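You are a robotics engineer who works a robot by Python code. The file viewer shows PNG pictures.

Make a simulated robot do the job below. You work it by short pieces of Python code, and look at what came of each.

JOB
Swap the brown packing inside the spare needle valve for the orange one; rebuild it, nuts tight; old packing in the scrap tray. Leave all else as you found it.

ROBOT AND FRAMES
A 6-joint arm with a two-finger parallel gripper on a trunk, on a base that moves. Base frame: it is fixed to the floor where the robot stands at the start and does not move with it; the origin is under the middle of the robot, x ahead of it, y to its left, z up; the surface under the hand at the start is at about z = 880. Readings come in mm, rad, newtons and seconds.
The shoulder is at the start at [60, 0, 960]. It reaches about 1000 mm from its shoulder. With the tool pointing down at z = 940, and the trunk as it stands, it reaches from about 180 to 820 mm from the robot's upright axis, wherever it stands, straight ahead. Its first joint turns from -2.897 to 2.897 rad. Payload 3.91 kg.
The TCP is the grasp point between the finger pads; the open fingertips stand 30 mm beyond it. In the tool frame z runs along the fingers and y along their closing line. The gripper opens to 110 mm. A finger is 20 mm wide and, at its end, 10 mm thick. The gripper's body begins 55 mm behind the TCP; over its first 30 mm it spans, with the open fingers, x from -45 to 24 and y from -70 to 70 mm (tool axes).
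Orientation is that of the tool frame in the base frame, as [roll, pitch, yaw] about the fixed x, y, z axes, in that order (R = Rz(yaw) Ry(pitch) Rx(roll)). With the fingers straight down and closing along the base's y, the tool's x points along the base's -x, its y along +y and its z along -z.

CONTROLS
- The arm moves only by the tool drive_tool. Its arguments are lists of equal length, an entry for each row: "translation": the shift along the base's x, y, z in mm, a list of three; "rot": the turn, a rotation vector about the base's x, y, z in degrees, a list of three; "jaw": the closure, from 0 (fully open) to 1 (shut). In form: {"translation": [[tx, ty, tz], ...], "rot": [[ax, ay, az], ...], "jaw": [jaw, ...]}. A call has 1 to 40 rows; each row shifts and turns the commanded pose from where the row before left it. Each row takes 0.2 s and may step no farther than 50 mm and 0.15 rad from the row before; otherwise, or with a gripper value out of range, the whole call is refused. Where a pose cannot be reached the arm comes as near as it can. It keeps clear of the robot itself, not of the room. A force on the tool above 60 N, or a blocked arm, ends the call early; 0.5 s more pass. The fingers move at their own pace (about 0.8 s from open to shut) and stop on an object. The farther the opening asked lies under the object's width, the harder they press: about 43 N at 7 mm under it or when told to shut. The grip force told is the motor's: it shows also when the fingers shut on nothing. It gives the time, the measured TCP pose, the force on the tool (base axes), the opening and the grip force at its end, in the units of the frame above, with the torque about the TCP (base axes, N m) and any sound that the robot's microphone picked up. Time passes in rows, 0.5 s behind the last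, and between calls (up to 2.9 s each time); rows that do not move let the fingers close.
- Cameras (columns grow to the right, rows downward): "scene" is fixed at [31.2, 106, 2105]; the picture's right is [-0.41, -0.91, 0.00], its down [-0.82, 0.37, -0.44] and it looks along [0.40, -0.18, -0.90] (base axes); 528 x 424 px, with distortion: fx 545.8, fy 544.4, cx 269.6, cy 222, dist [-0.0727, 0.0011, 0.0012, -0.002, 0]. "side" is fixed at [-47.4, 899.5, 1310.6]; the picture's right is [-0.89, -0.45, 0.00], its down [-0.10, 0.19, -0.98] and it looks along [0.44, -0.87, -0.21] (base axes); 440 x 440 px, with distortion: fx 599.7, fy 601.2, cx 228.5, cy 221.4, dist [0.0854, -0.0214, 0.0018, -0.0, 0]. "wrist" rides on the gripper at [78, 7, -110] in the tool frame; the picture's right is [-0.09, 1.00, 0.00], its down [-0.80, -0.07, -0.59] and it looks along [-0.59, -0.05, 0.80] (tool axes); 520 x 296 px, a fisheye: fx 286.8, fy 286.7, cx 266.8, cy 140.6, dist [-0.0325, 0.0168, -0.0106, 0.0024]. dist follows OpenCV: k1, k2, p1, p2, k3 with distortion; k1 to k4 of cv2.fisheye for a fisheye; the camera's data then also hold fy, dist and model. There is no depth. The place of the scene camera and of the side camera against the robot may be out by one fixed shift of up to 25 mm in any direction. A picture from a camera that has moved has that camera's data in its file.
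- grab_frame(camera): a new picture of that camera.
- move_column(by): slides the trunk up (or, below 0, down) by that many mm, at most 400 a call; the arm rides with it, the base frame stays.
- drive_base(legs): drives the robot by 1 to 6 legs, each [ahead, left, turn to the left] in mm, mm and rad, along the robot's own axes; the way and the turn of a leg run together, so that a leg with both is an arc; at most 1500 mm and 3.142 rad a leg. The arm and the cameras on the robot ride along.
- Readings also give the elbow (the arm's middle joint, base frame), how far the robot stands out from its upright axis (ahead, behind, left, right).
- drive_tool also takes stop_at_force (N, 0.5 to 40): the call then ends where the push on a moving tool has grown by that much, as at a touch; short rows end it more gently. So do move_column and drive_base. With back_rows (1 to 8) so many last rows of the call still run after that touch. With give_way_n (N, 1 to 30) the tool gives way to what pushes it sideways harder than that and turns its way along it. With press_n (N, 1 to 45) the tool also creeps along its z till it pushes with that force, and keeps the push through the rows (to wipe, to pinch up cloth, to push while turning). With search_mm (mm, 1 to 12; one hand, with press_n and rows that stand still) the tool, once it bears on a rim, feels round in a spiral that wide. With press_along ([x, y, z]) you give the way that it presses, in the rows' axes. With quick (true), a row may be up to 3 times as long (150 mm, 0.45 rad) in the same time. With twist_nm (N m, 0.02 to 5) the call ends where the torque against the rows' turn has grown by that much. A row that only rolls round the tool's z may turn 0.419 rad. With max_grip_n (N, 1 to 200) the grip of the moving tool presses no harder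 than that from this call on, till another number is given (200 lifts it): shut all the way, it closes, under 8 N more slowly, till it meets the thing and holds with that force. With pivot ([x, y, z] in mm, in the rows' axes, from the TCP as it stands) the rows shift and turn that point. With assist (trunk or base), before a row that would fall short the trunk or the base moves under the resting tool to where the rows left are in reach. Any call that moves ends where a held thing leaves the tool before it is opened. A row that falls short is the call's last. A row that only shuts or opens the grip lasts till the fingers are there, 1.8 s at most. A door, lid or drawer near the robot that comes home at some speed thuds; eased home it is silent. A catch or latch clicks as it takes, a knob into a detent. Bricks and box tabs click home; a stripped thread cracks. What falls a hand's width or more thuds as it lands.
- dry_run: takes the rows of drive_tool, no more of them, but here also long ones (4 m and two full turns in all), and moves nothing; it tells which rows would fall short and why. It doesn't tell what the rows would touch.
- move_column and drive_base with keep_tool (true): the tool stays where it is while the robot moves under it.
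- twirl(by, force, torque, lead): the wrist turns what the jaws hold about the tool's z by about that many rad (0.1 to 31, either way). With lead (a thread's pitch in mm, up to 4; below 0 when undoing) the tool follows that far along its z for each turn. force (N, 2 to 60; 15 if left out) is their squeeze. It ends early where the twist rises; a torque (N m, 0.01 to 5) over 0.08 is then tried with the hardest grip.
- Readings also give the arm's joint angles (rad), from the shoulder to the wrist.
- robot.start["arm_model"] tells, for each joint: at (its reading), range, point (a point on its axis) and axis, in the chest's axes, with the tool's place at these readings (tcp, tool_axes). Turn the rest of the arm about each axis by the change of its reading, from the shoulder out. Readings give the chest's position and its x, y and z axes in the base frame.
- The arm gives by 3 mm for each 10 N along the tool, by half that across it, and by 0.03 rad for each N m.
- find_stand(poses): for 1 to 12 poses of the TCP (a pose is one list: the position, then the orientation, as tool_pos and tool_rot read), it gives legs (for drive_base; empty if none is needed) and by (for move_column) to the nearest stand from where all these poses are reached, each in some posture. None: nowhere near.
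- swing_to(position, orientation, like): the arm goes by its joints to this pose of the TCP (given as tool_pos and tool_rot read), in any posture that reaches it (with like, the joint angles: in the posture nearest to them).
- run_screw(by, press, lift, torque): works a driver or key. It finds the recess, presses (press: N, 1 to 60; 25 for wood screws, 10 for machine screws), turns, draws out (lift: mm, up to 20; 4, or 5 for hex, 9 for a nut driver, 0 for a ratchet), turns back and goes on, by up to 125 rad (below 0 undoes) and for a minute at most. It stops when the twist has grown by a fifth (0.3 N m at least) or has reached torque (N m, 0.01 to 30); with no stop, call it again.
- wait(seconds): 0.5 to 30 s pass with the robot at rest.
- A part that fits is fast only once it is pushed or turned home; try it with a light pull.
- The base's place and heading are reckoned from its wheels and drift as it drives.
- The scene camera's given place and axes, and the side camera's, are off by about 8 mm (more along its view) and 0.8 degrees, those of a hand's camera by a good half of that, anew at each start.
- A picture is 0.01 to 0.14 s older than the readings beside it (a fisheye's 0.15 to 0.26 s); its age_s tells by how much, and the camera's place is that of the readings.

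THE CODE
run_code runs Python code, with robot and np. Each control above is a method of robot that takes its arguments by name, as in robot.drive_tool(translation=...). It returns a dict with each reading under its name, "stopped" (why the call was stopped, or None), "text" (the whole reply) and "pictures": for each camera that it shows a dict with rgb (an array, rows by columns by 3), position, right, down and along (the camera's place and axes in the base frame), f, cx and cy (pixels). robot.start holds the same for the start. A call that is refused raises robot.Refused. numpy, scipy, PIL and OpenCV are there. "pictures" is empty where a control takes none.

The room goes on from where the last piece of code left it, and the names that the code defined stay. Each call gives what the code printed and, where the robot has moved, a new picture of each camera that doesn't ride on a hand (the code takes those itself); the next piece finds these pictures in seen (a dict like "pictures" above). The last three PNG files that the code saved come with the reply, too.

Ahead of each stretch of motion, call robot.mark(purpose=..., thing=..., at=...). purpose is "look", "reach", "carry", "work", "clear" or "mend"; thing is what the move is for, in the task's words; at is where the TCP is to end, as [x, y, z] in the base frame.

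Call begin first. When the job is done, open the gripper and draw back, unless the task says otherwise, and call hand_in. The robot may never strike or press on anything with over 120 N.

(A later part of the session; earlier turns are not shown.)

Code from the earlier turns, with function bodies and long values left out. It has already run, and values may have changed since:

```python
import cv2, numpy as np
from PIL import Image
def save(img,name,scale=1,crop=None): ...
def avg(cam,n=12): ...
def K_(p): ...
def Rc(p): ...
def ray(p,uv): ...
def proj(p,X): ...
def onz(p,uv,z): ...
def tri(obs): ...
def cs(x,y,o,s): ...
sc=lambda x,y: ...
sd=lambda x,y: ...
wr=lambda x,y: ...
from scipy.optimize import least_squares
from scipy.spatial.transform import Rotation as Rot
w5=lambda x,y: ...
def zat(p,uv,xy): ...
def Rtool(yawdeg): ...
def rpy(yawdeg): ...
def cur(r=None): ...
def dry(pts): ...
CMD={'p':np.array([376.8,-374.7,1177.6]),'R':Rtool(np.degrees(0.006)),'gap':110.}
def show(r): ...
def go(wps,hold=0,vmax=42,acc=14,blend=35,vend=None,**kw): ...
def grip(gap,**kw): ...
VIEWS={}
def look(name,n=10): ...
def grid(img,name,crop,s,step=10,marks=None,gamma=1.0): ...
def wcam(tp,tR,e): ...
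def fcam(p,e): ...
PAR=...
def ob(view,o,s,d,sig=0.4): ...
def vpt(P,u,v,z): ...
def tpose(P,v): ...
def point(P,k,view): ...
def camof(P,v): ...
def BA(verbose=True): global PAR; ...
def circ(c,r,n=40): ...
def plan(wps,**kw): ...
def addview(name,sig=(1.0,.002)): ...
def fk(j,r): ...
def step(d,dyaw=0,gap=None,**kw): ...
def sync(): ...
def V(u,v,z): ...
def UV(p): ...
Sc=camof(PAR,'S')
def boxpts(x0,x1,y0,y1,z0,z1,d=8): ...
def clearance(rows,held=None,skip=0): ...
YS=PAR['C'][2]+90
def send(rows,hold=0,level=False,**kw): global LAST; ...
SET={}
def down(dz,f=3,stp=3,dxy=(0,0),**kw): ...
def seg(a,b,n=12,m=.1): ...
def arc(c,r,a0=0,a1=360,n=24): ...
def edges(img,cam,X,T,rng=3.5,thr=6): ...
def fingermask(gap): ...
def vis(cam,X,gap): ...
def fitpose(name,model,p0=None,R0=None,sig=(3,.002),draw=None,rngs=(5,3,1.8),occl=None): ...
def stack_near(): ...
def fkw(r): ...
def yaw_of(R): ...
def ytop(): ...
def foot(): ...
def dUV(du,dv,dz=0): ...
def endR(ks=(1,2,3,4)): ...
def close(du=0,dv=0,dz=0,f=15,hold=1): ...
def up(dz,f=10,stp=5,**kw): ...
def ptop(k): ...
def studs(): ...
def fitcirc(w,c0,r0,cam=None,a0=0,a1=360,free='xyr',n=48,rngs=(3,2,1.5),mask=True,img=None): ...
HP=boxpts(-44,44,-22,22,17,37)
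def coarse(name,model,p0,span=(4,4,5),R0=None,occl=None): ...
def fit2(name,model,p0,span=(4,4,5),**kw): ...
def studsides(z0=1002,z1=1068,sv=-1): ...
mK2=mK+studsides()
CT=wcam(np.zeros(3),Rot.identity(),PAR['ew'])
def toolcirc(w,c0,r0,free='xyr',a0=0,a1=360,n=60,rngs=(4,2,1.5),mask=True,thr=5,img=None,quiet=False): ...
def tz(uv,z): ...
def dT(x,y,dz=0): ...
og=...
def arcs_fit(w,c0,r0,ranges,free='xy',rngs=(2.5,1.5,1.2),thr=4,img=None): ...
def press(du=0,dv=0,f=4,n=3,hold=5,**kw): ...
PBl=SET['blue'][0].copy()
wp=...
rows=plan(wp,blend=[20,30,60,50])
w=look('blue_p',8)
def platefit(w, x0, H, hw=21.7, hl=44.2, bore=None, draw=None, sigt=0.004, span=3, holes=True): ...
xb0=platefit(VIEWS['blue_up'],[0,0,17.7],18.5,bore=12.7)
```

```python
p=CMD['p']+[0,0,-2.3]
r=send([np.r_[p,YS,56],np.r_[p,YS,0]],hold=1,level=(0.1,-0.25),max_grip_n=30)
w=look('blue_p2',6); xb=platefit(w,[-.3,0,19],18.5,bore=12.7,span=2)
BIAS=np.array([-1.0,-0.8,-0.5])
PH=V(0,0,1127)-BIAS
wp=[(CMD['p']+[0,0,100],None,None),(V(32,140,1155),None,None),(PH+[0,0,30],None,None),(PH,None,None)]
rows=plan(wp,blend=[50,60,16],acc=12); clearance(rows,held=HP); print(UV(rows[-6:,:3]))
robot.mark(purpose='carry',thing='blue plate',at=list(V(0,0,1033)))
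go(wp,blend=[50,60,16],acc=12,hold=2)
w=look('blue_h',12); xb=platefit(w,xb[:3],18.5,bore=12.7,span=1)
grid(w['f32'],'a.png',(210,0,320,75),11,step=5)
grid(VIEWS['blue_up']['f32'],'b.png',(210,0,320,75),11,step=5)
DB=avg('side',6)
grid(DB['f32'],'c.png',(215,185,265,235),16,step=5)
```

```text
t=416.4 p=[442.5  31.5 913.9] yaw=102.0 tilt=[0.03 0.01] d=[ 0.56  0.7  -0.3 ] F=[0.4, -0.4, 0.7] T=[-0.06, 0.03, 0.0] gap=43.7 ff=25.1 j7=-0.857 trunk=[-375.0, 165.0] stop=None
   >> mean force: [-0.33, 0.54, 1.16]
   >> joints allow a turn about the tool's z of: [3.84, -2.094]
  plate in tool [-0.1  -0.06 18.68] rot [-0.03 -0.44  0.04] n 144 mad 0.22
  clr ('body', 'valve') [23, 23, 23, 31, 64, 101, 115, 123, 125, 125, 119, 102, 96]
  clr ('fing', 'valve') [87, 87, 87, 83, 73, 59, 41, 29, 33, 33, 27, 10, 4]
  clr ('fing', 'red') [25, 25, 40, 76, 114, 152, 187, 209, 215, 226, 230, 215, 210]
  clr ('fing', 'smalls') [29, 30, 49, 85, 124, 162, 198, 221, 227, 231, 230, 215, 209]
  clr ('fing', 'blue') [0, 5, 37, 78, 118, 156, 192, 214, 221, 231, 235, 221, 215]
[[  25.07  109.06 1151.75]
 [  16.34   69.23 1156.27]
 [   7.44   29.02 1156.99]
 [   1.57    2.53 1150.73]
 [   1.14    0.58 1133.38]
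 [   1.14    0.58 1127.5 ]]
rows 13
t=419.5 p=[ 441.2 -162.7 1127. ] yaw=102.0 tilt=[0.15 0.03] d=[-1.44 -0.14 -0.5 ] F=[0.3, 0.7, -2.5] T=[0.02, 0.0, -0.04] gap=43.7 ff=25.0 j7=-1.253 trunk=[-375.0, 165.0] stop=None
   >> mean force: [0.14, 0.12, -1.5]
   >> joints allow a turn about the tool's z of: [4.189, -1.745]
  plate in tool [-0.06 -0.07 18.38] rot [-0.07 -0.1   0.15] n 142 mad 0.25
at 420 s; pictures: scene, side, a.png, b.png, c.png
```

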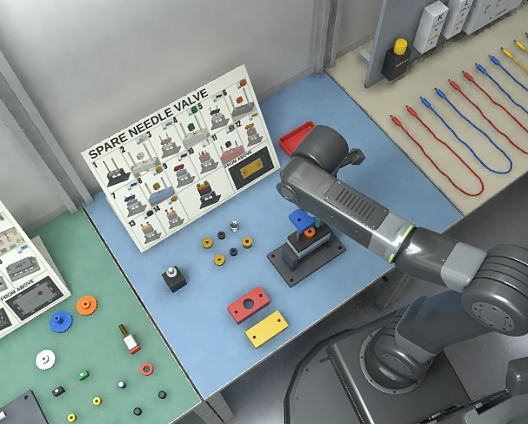

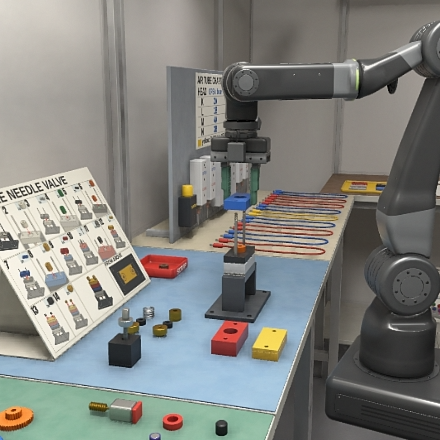

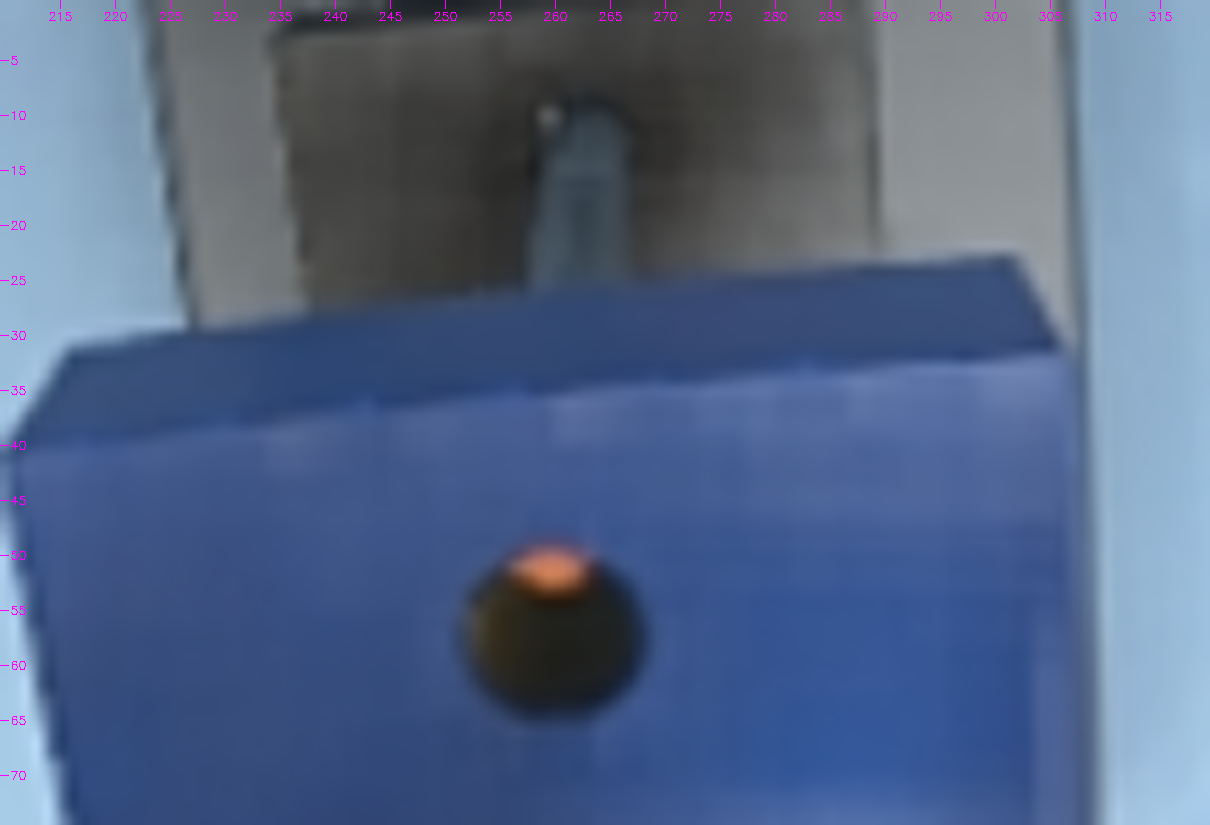

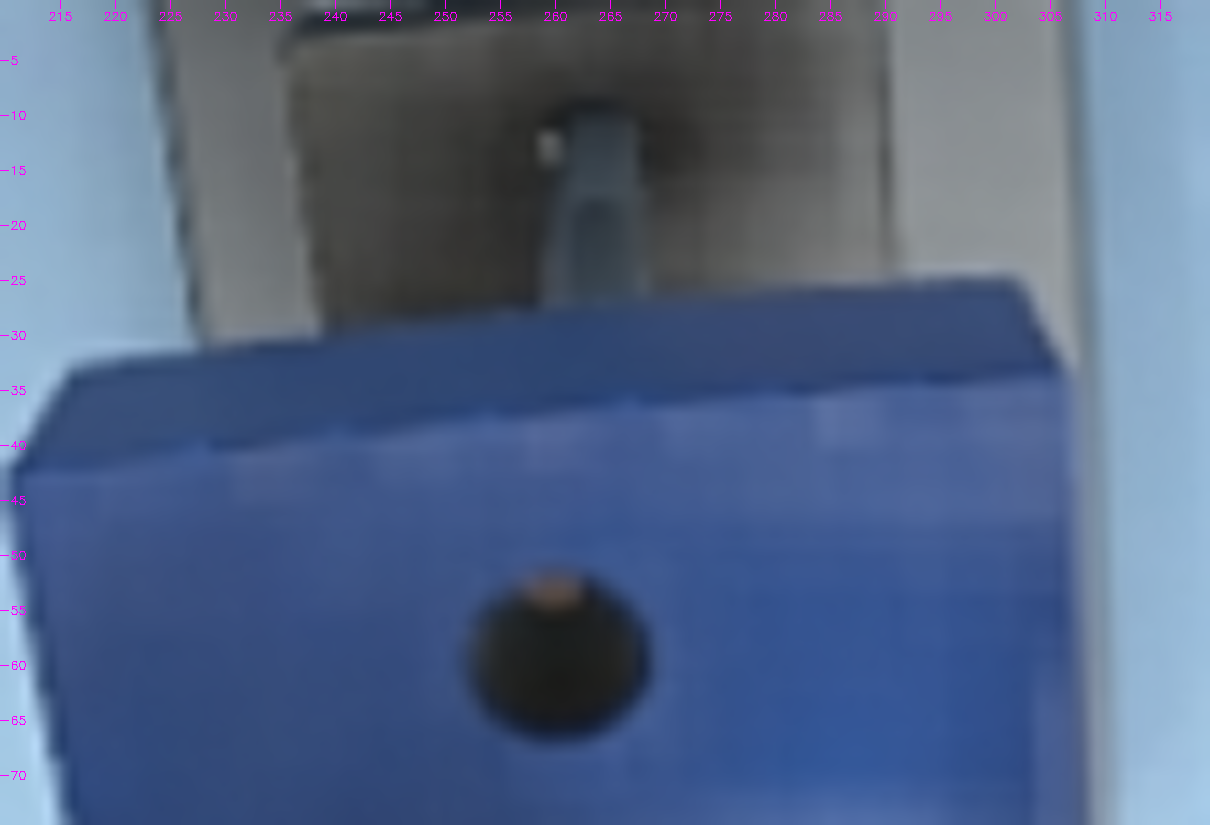

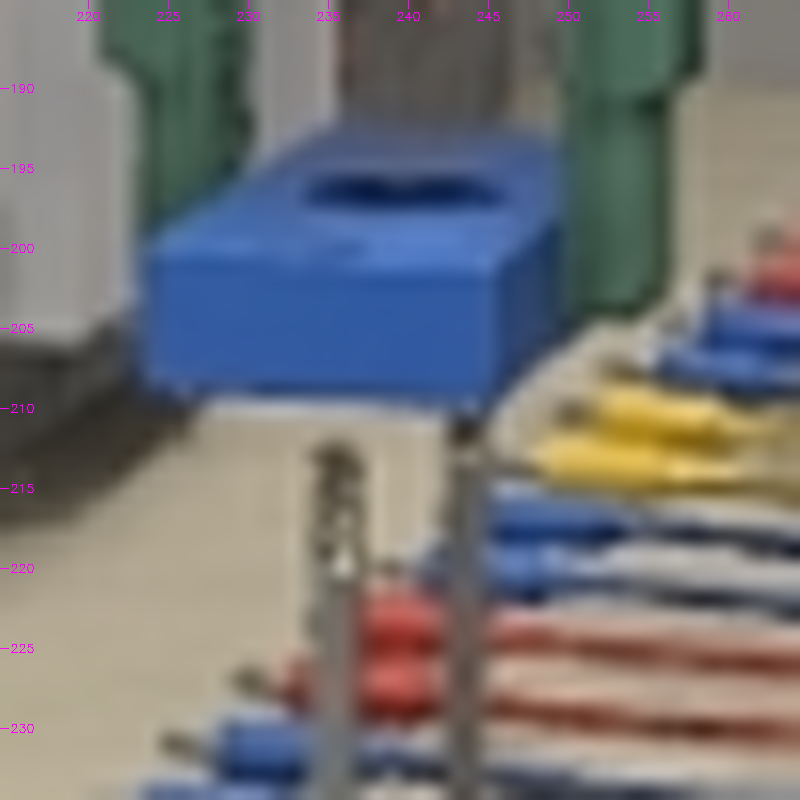

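```python
def plate_occl(x,H):
    P=proj(CT,boxpts(-45,45,-22.5,22.5,0,H,200)+x[:3]); m=np.zeros((296,520),np.uint8); cv2.fillConvexPoly(m,cv2.convexHull(P.astype(np.int32)),1); m=cv2.dilate(m,np.ones((5,5),np.uint8))
    return lambda p: m[np.clip(p[:,1].round().astype(int),0,295),np.clip(p[:,0].round().astype(int),0,519)]>0
def hovercheck(name,x,H,k,z0,draw='a.png',extra=[]):
    w=VIEWS[name]; zk=PAR['z'][k]; d=PAR['dim']
    M=[seg(V(su*d[1],-44,zk),V(su*d[1],-10,zk),14) for su in(1,-1)]+[seg(V(-d[1],-d[2],zk),V(d[1],-d[2],zk),14)]+studsides(zk+4,zk+40)+[arc(V(0,-33.6,zk),3.85,200+11.8,340+11.8,10)]+extra
    e=fitpose(name,M,p0=V(0,0,z0),sig=(3,.0015),rngs=(2.5,1.8,1.5),occl=plate_occl(x,H),draw=(draw,(210,0,320,60),11))
    for s in(1,-1): print('  hole',UV(e[0]+e[1].apply(Rot.from_rotvec(x[3:]).apply([s*33.6,0,H])+x[:3]))-[0,-s*33.6,1082])
hovercheck('blue_up',xb0,18.5,4,1127,'b.png')
hovercheck('blue_h',xb,18.5,4,1126.5)
SB=avg('scene',8)
def plate_pts(p,H):
    return [seg(V(p[0]+su*21.7,p[1]+10,p[2]),V(p[0]+su*21.7,p[1]+44.2,p[2]),10) for su in(1,-1)]+[seg(V(p[0]-21.7,p[1]+44.2,p[2]),V(p[0]+21.7,p[1]+44.2,p[2]),12),arc(V(p[0],p[1]+33.6,p[2]),3.85,n=12)]
grid(SB['f32'],'c.png',(280,200,325,245),20,step=5,marks=[(proj(Sc,m[0]),(255,255,0)) for m in plate_pts([0,0,1108],18.5)])
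```

```text
blue_up est [ 442.27 -163.75 1121.01] uv [   0.53   -0.51 1121.01] +- [0.2  0.42 1.04] est-cmd [-1.01 -1.17 -4.69] yaw 101.74 tilt [0.02 0.12] n 42 mad 0.31
  hole [0.54 0.65 1.89]
  hole [0.65 0.65 2.24]
blue_h est [ 441.08 -164.03 1121.71] uv [  -0.69   -0.54 1121.71] +- [0.21 0.33 1.02] est-cmd [-1.57 -1.47 -5.79] yaw 102.03 tilt [0.14 0.03] n 38 mad 0.20
  hole [-0.51 -0.45  2.76]
  hole [-0.6  -0.45  2.88]
at 420 s; pictures: b.png, a.png, c.png
```

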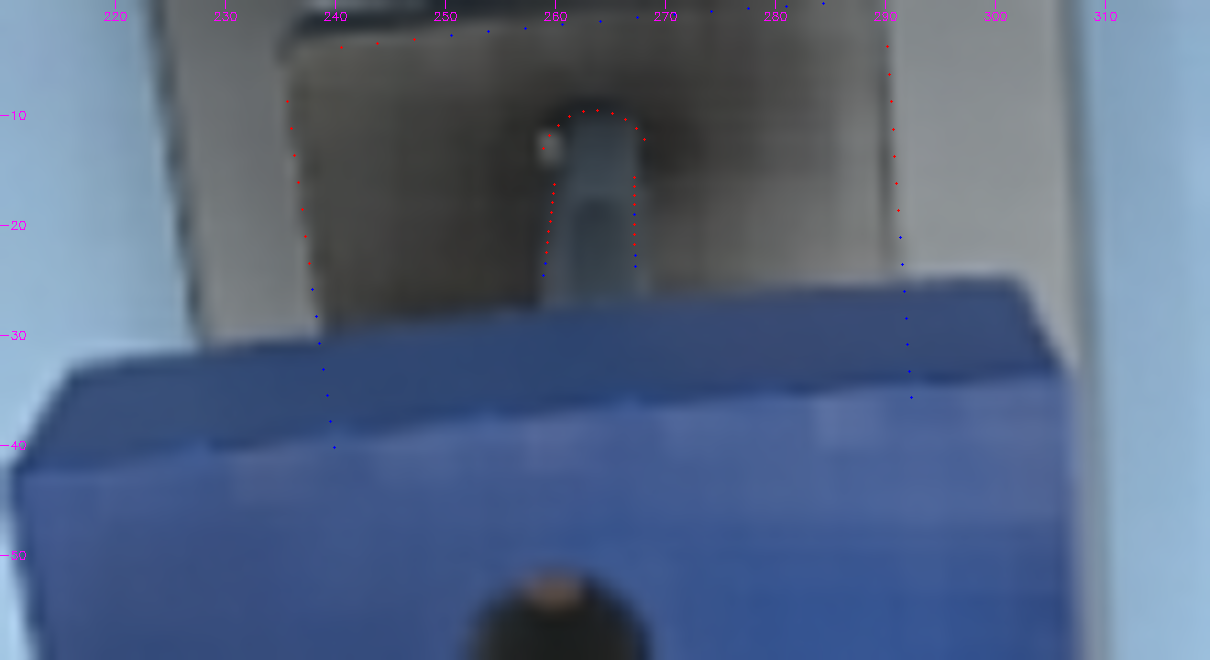

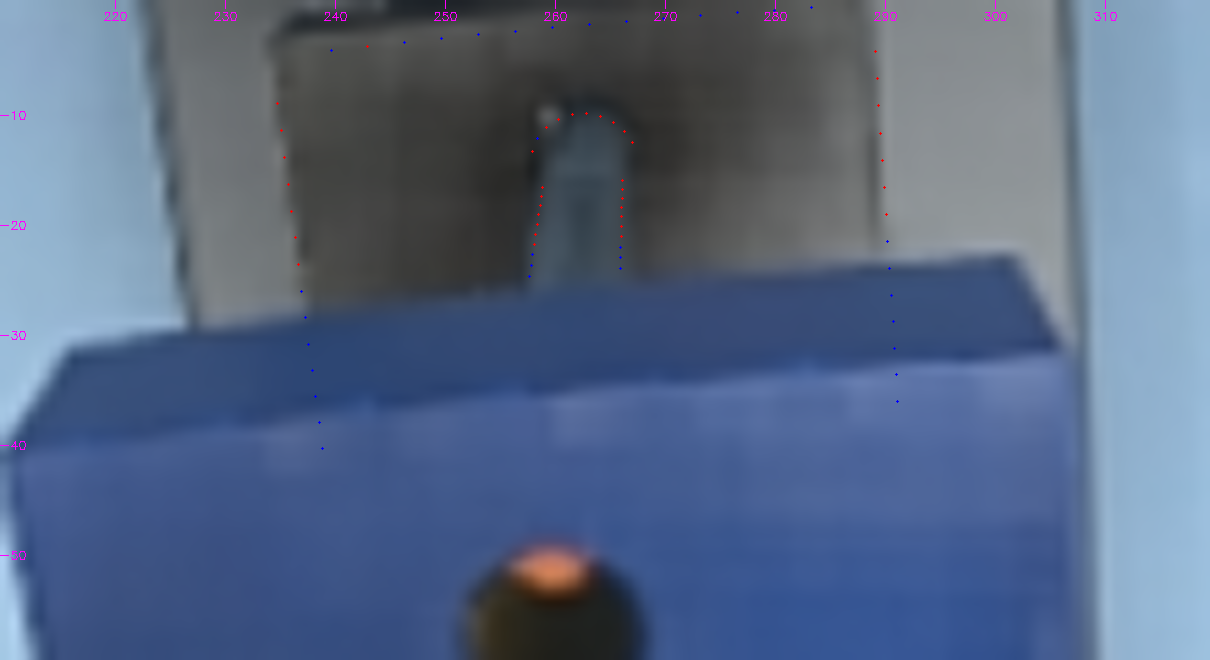

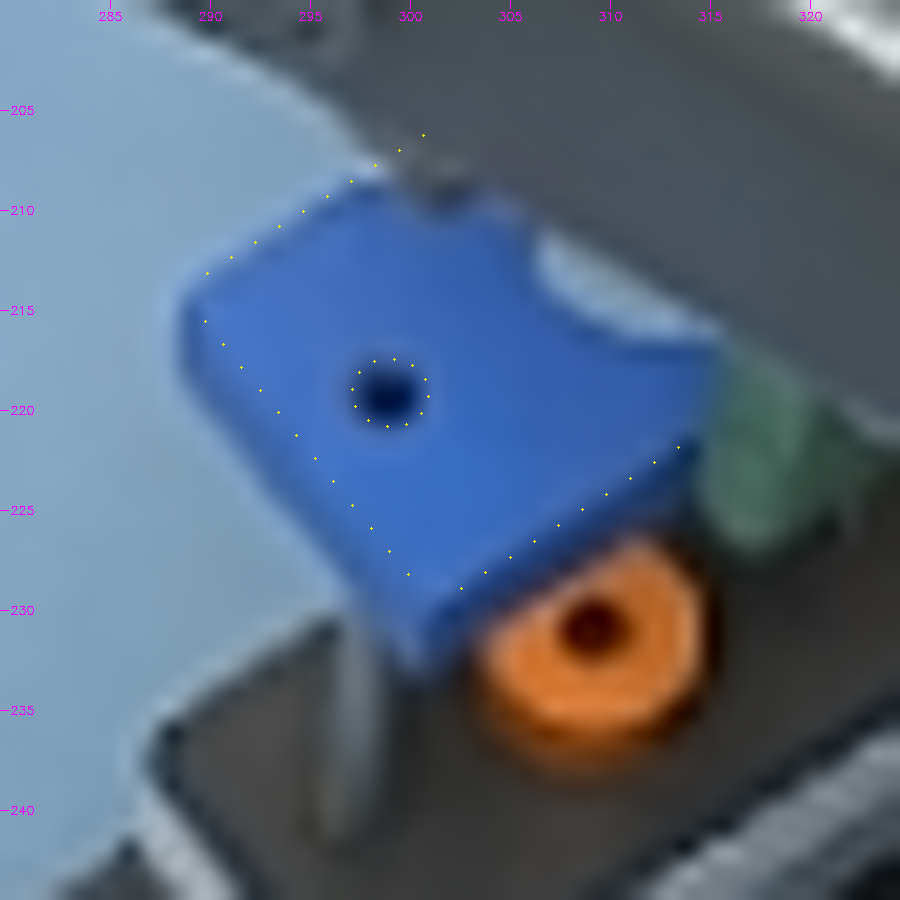

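```python
print(proj(Sc,V(0,0,1006.3)), UV(onz(Sc,[[309.1,230.9]],1006.3)))
r=down(78,f=4,stp=5,dxy=dUV(0.1,0.1)[:2],hold=1)
w=look('blue_d',10); xb=platefit(w,xb[:3],18.5,bore=12.7,span=1,holes=False)
grid(w['f32'],'a.png',(190,0,340,195),5)
grid(avg('side',4)['f32'],'c.png',(210,200,270,270),13,step=5)
```

```text
[[309.23 231.22]] [[   0.79   -0.23 1006.3 ]]
t=421.3 p=[ 442.8 -162.7 1104.3] yaw=102.0 tilt=[0.15 0.03] d=[ 0.08 -0.26 54.8 ] F=[-0.3, -1.3, -2.8] T=[-0.04, -0.04, 0.0] gap=43.7 ff=25.2 j7=-1.253 trunk=[-375.0, 165.0] stop=stopped in row 6: the force on the tool changed by as much as was asked; the commanded pose now lies on the row's line, as far along as the tool got
   >> joints allow a turn about the tool's z of: [4.189, -1.745]
   >> stopped in row 6: the force on the tool changed by as much as was asked; the commanded pose now lies on the row's line, as far along as the tool got
  plate in tool [-0.04 -0.06 18.3 ] rot [-0.03 -0.11  0.06] n 112 mad 0.17
at 421 s; pictures: scene, side, a.png, c.png
```

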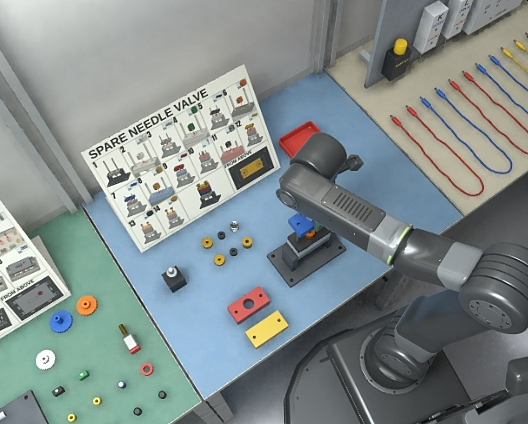

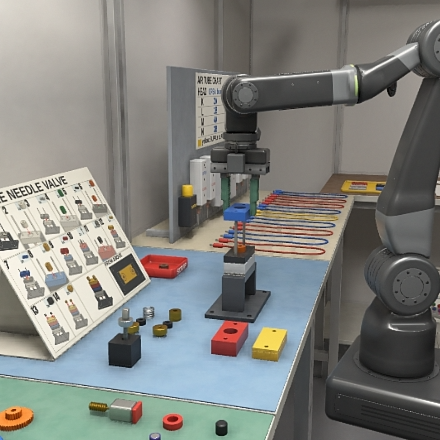

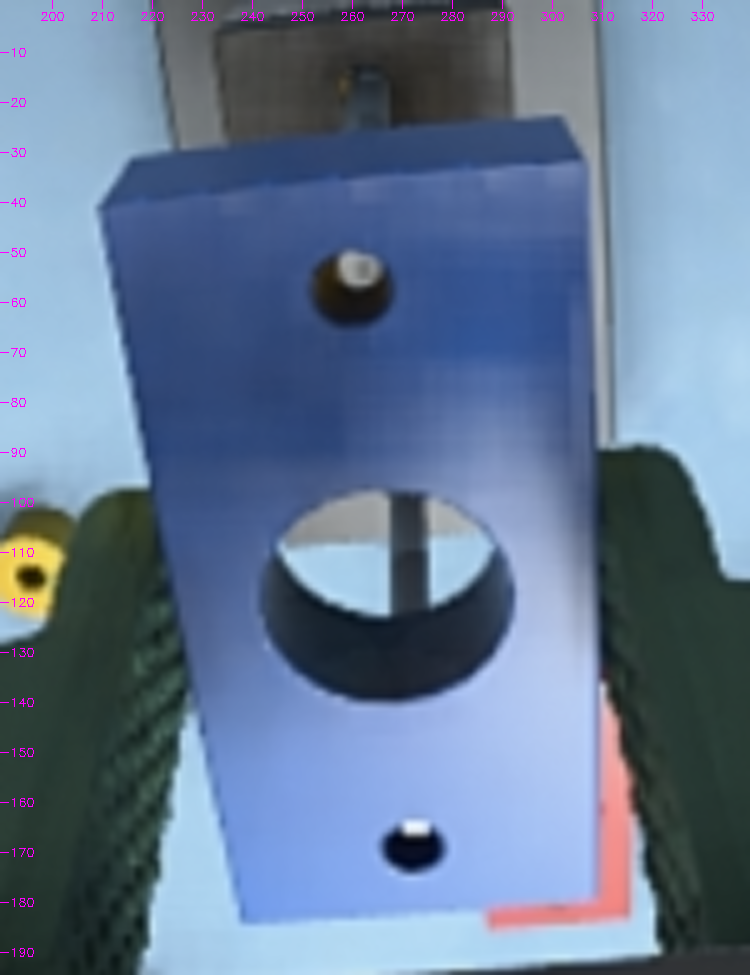

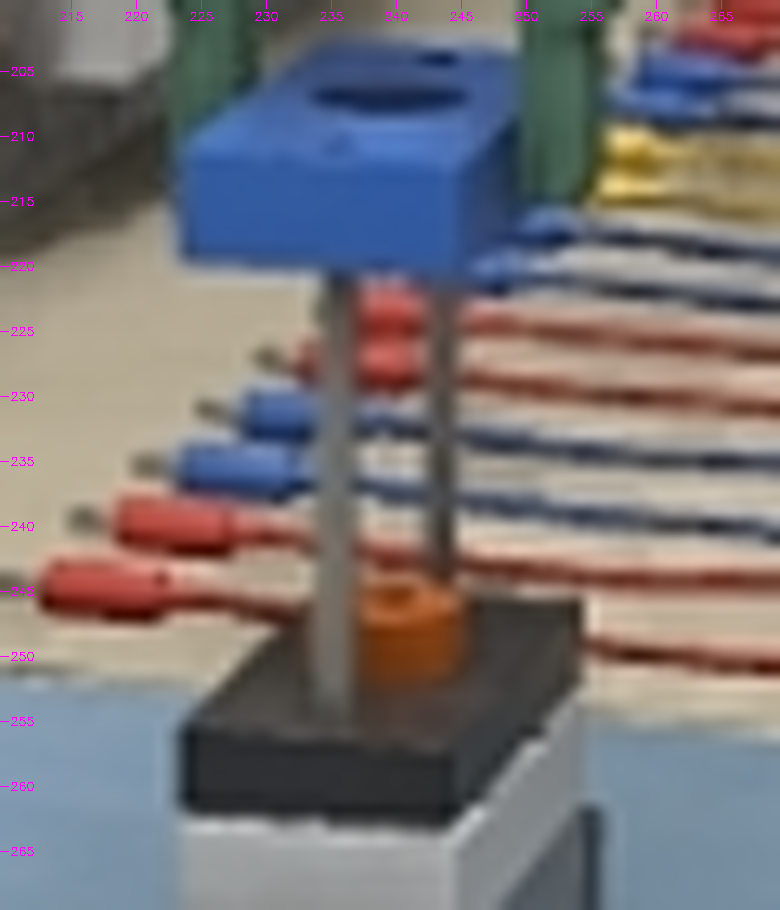

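```python
r=down(56,f=7,stp=5,dxy=dUV(-0.3,-0.4)[:2],hold=1)
w=look('blue_d2',10); xb=platefit(w,xb[:3],18.5,bore=12.7,span=1,holes=False)
grid(w['f32'],'a.png',(190,0,340,195),5)
grid(avg('side',4)['f32'],'c.png',(210,200,270,270),13,step=5)
```

```text
t=422.2 p=[ 442.6 -162.5 1105.8] yaw=102.0 tilt=[0.15 0.03] d=[ 0.09  0.4  57.5 ] F=[0.2, -0.7, -2.9] T=[0.0, -0.02, -0.02] gap=43.7 ff=25.0 j7=-1.255 trunk=[-375.0, 165.0] stop=stopped in row 2: the force on the tool changed by as much as was asked; the commanded pose now lies on the row's line, as far along as the tool got
   >> joints allow a turn about the tool's z of: [4.189, -1.745]
   >> stopped in row 2: the force on the tool changed by as much as was asked; the commanded pose now lies on the row's line, as far along as the tool got
  plate in tool [-0.05 -0.07 18.31] rot [-0.07 -0.1   0.04] n 112 mad 0.18
at 422 s; pictures: scene, side, a.png, c.png
```

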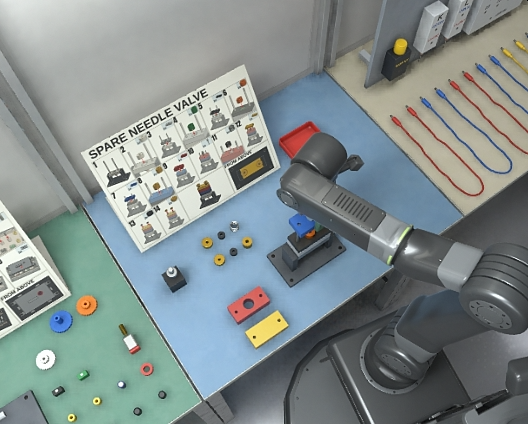

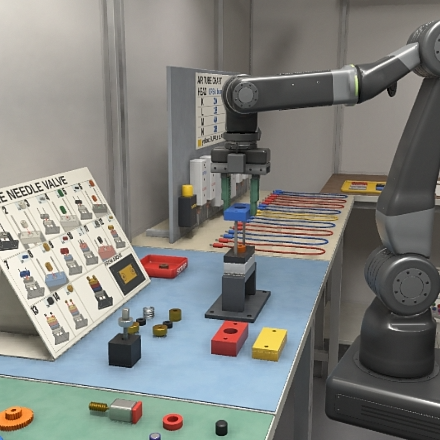

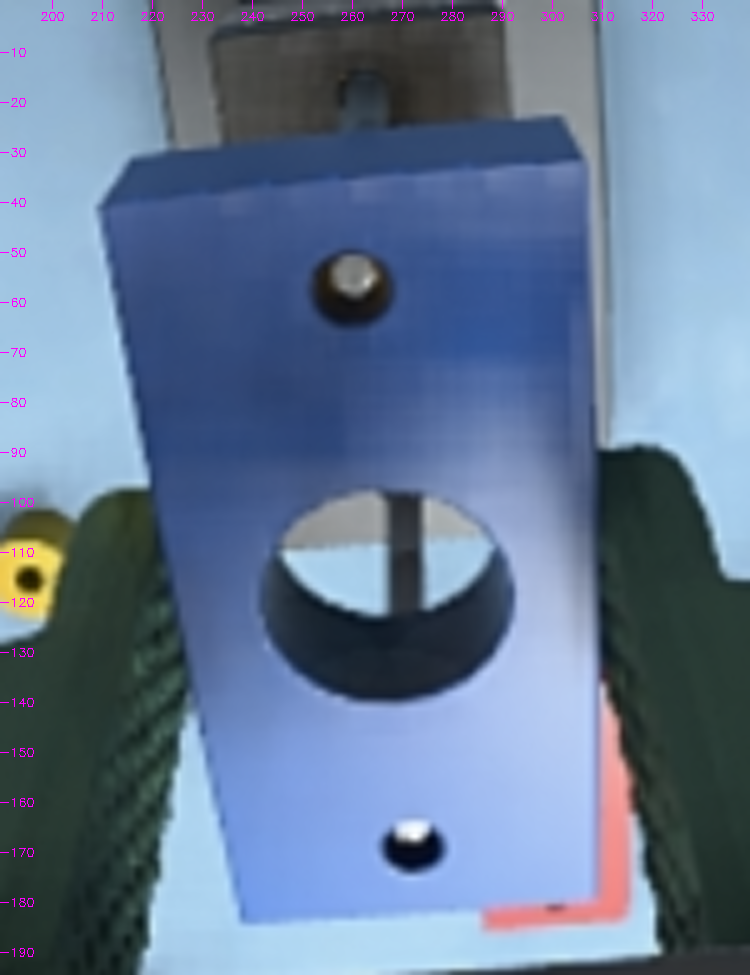

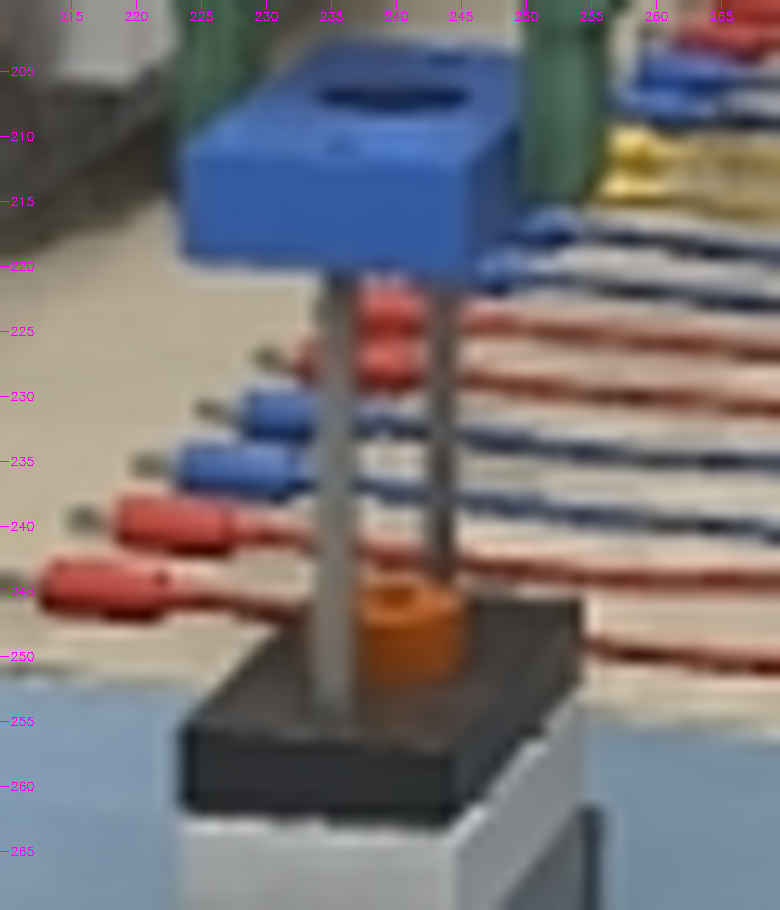

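```python
out=[]
for nm in ('blue_d','blue_d2'):
    w=VIEWS[nm]
    mk=[]
    for s in (1,-1):
        mk+=[(proj(CT,circ([s*33.6+xb[0],xb[1],22.0],2.2,20)),(255,0,0)),(proj(CT,circ([s*33.6+xb[0],xb[1],18.3],3.85,20)),(0,255,0))]
    a=grid(w['f32'],None,(247,44,275,70),20,step=5,marks=mk,gamma=.7); b=grid(w['f32'],None,(258,155,286,181),20,step=5,marks=mk,gamma=.7)
    out.append(np.hstack([a,b]))
Image.fromarray(np.vstack(out)).save('a.png')
def hovercheck(name,x,H,k,z0,draw='a.png',extra=[],sigz=.7,crop=(210,0,320,130)):
    w=VIEWS[name]; zk=PAR['z'][k]; d=PAR['dim']
    M=[seg(V(su*d[1],-44,zk),V(su*d[1],-10,zk),14) for su in(1,-1)]+[seg(V(-d[1],-d[2],zk),V(d[1],-d[2],zk),14)]+studsides(zk+4,zk+40)+extra
    e=fitpose(name,M,p0=V(0,0,z0),sig=(np.array([3,3,sigz/4]),.001),rngs=(2.5,1.8,1.5),occl=plate_occl(x,H),draw=(draw,crop,8))
    for s in(1,-1): print('  hole',UV(e[0]+e[1].apply(Rot.from_rotvec(x[3:]).apply([s*33.6,0,H])+x[:3]))-[0,-s*33.6,1082])
hovercheck('blue_d',xb,18.5,4,1104.3,'b.png'); hovercheck('blue_d2',xb,18.5,4,1104.3,'b.png')
```

```text
blue_d est [ 441.58 -163.91 1104.23] uv [  -0.18   -0.53 1104.23] +- [0.15 0.91 0.22] est-cmd [-1.15 -1.47 -0.07] yaw 102.02 tilt [0.14 0.03] n 18 mad 0.32
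  hole [  0.07  -0.44 -14.64]
  hole [ -0.14  -0.44 -14.52]
blue_d2 est [ 440.43 -161.6  1104.25] uv [  -0.83    1.98 1104.25] +- [0.17 0.19 0.2 ] est-cmd [-2.08  1.3  -1.55] yaw 102.02 tilt [0.14 0.03] n 22 mad 0.42
  hole [ -0.58   2.06 -14.63]
  hole [ -0.79   2.06 -14.5 ]
at 422 s; pictures: a.png, b.png
```

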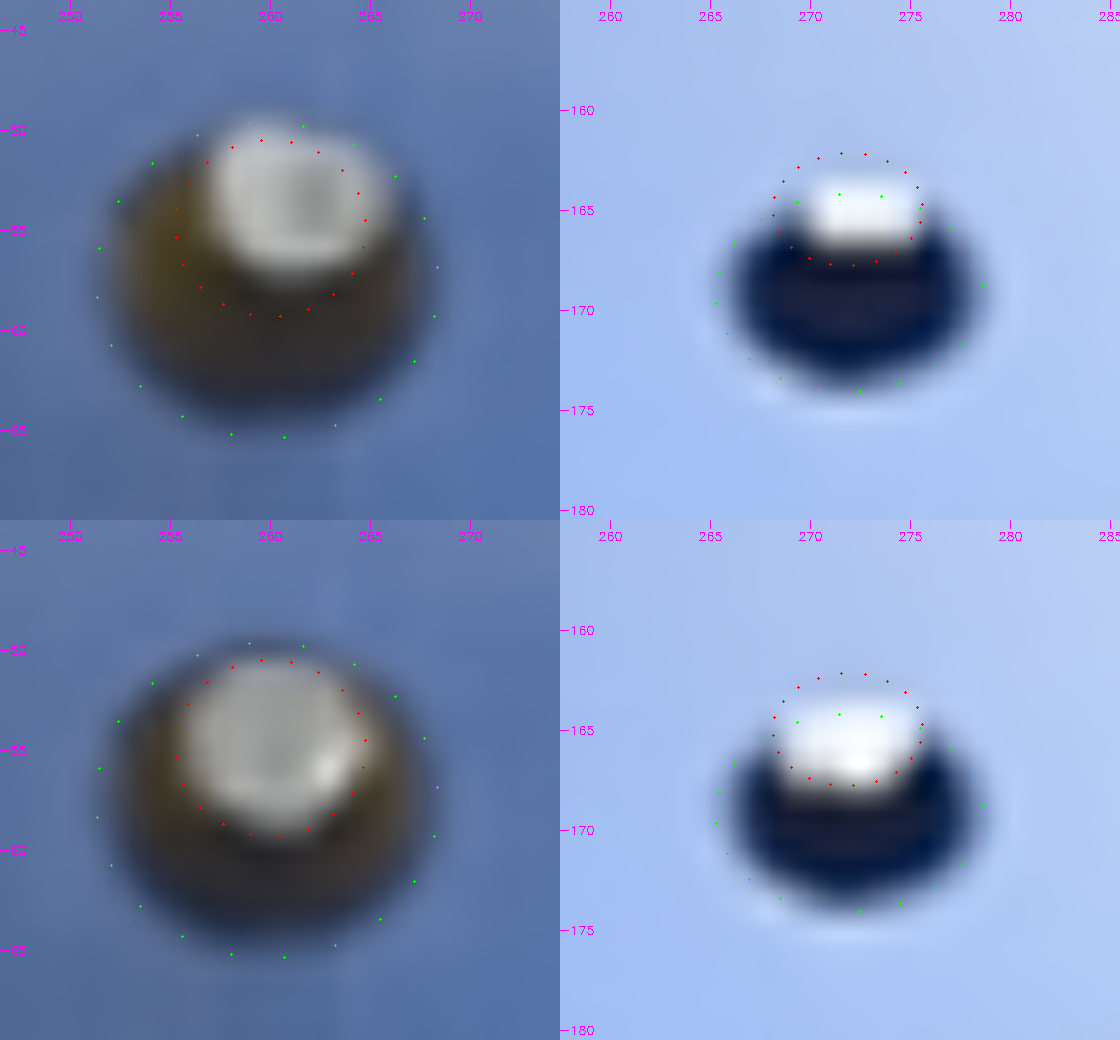

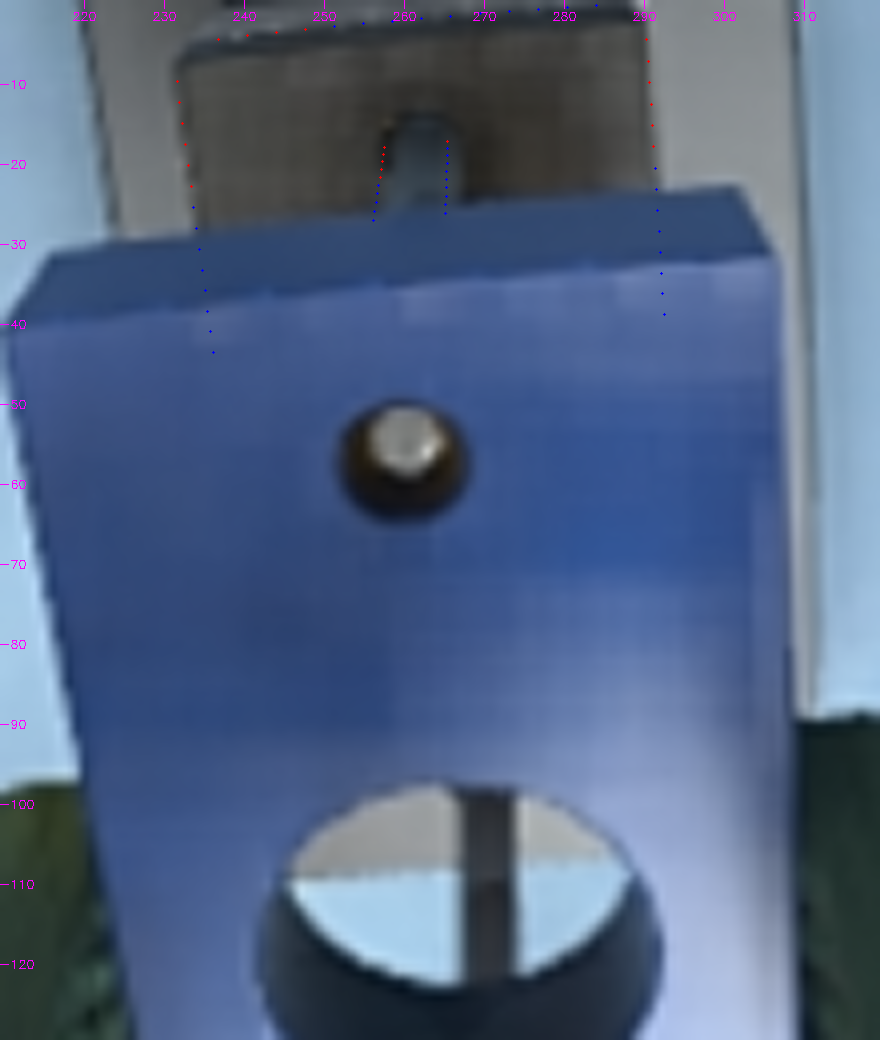

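```python
CMD['p'][2]=1104.5
r=down(55,f=7,stp=5,hold=1)
w=look('blue_d3',10); xb=platefit(w,xb[:3],18.5,bore=12.7,span=1,holes=False)
grid(w['f32'],'a.png',(190,0,340,195),5)
grid(avg('side',4)['f32'],'c.png',(210,200,270,270),13,step=5)
```

```text
t=424.8 p=[ 440.7 -161.7 1050. ] yaw=102.0 tilt=[0.15 0.03] d=[-1.81  1.2   0.5 ] F=[-0.9, 0.3, -2.1] T=[0.01, 0.02, 0.01] gap=43.7 ff=25.2 j7=-1.255 trunk=[-375.0, 165.0] stop=None
   >> joints allow a turn about the tool's z of: [4.189, -1.745]
  plate in tool [ 0.   -0.   18.26] rot [ 0.03 -0.06  0.04] n 106 mad 0.16
at 425 s; pictures: scene, side, a.png, c.png
```

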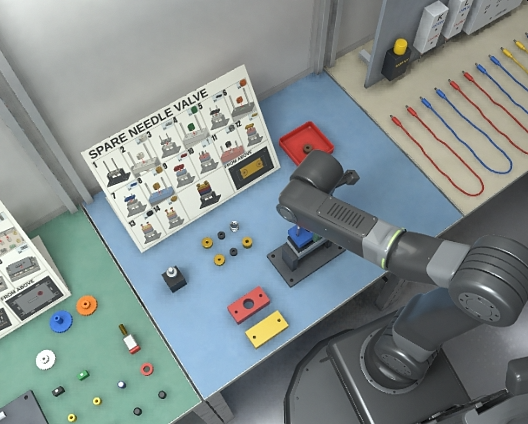

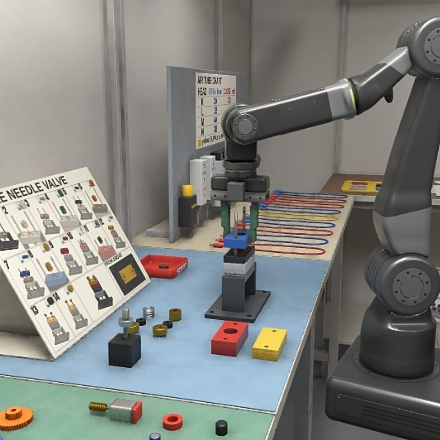

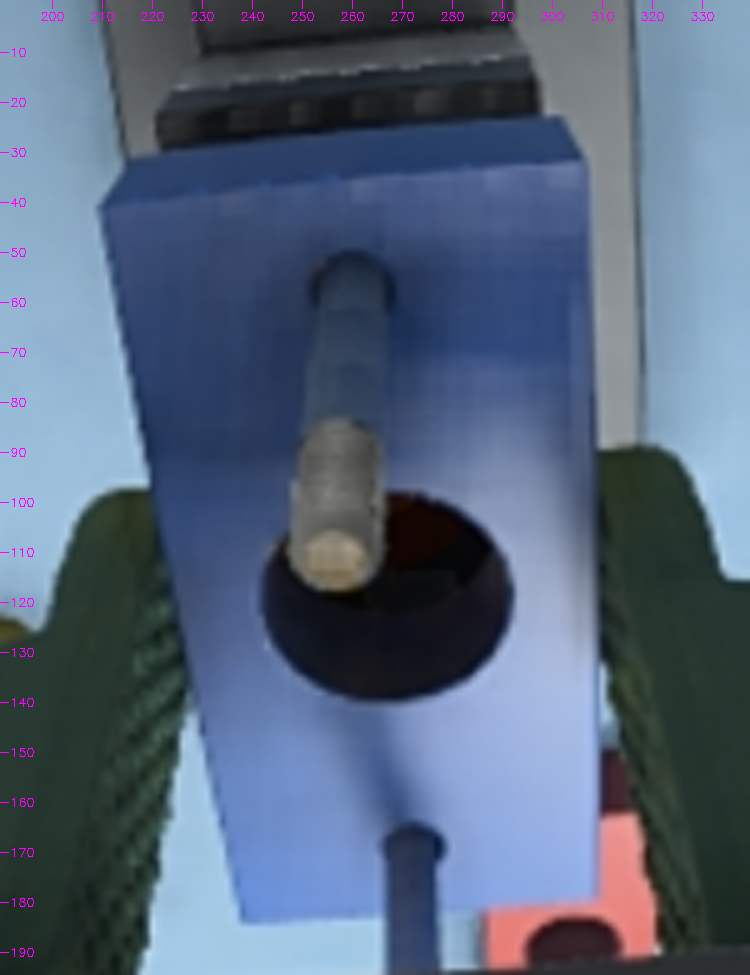

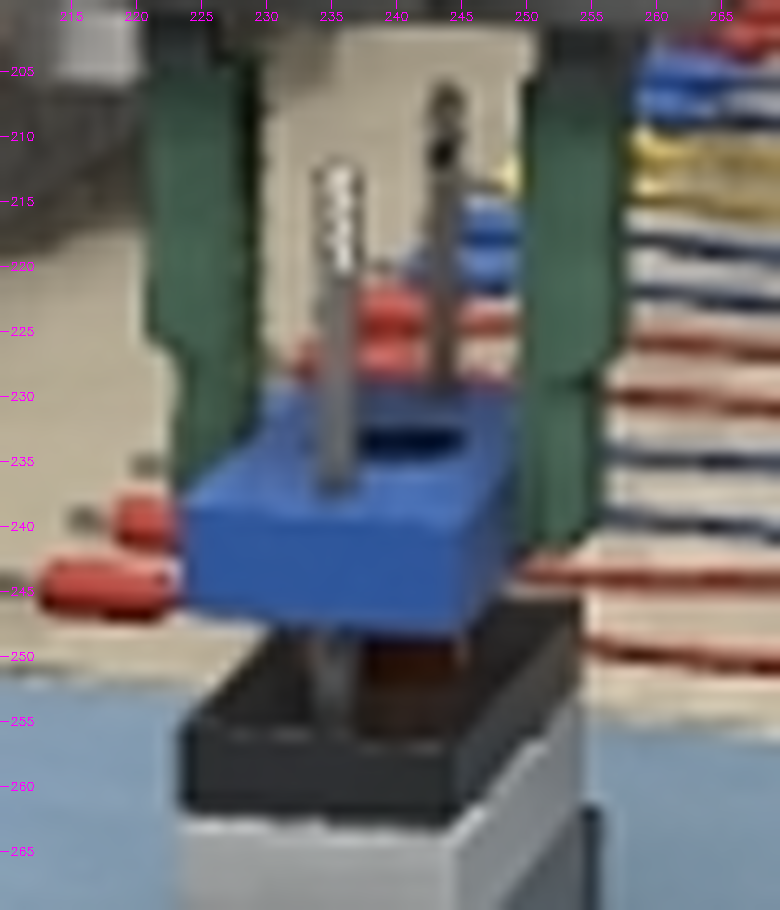

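```python
r=down(20,f=5,stp=3)
w=look('blue_d4',10); xb=platefit(w,xb[:3],18.5,bore=12.7,span=1,holes=False)
grid(w['f32'],'a.png',(190,0,340,195),5)
grid(avg('side',4)['f32'],'c.png',(210,200,270,270),13,step=5)
```

```text
t=427.0 p=[ 442.6 -161.9 1033.9] yaw=102.0 tilt=[0.15 0.03] d=[0.09 1.   4.4 ] F=[-0.4, 0.7, -1.0] T=[0.04, -0.02, 0.02] gap=43.7 ff=25.2 j7=-1.255 trunk=[-375.0, 165.0] stop=stopped in row 7: the force on the tool changed by as much as was asked; the commanded pose now lies on the row's line, as far along as the tool got
   >> joints allow a turn about the tool's z of: [4.189, -1.745]
   >> stopped in row 7: the force on the tool changed by as much as was asked; the commanded pose now lies on the row's line, as far along as the tool got
  plate in tool [ 0.06 -0.01 18.17] rot [ 0.01 -0.09  0.05] n 106 mad 0.19
at 427 s; pictures: scene, side, a.png, c.png
```

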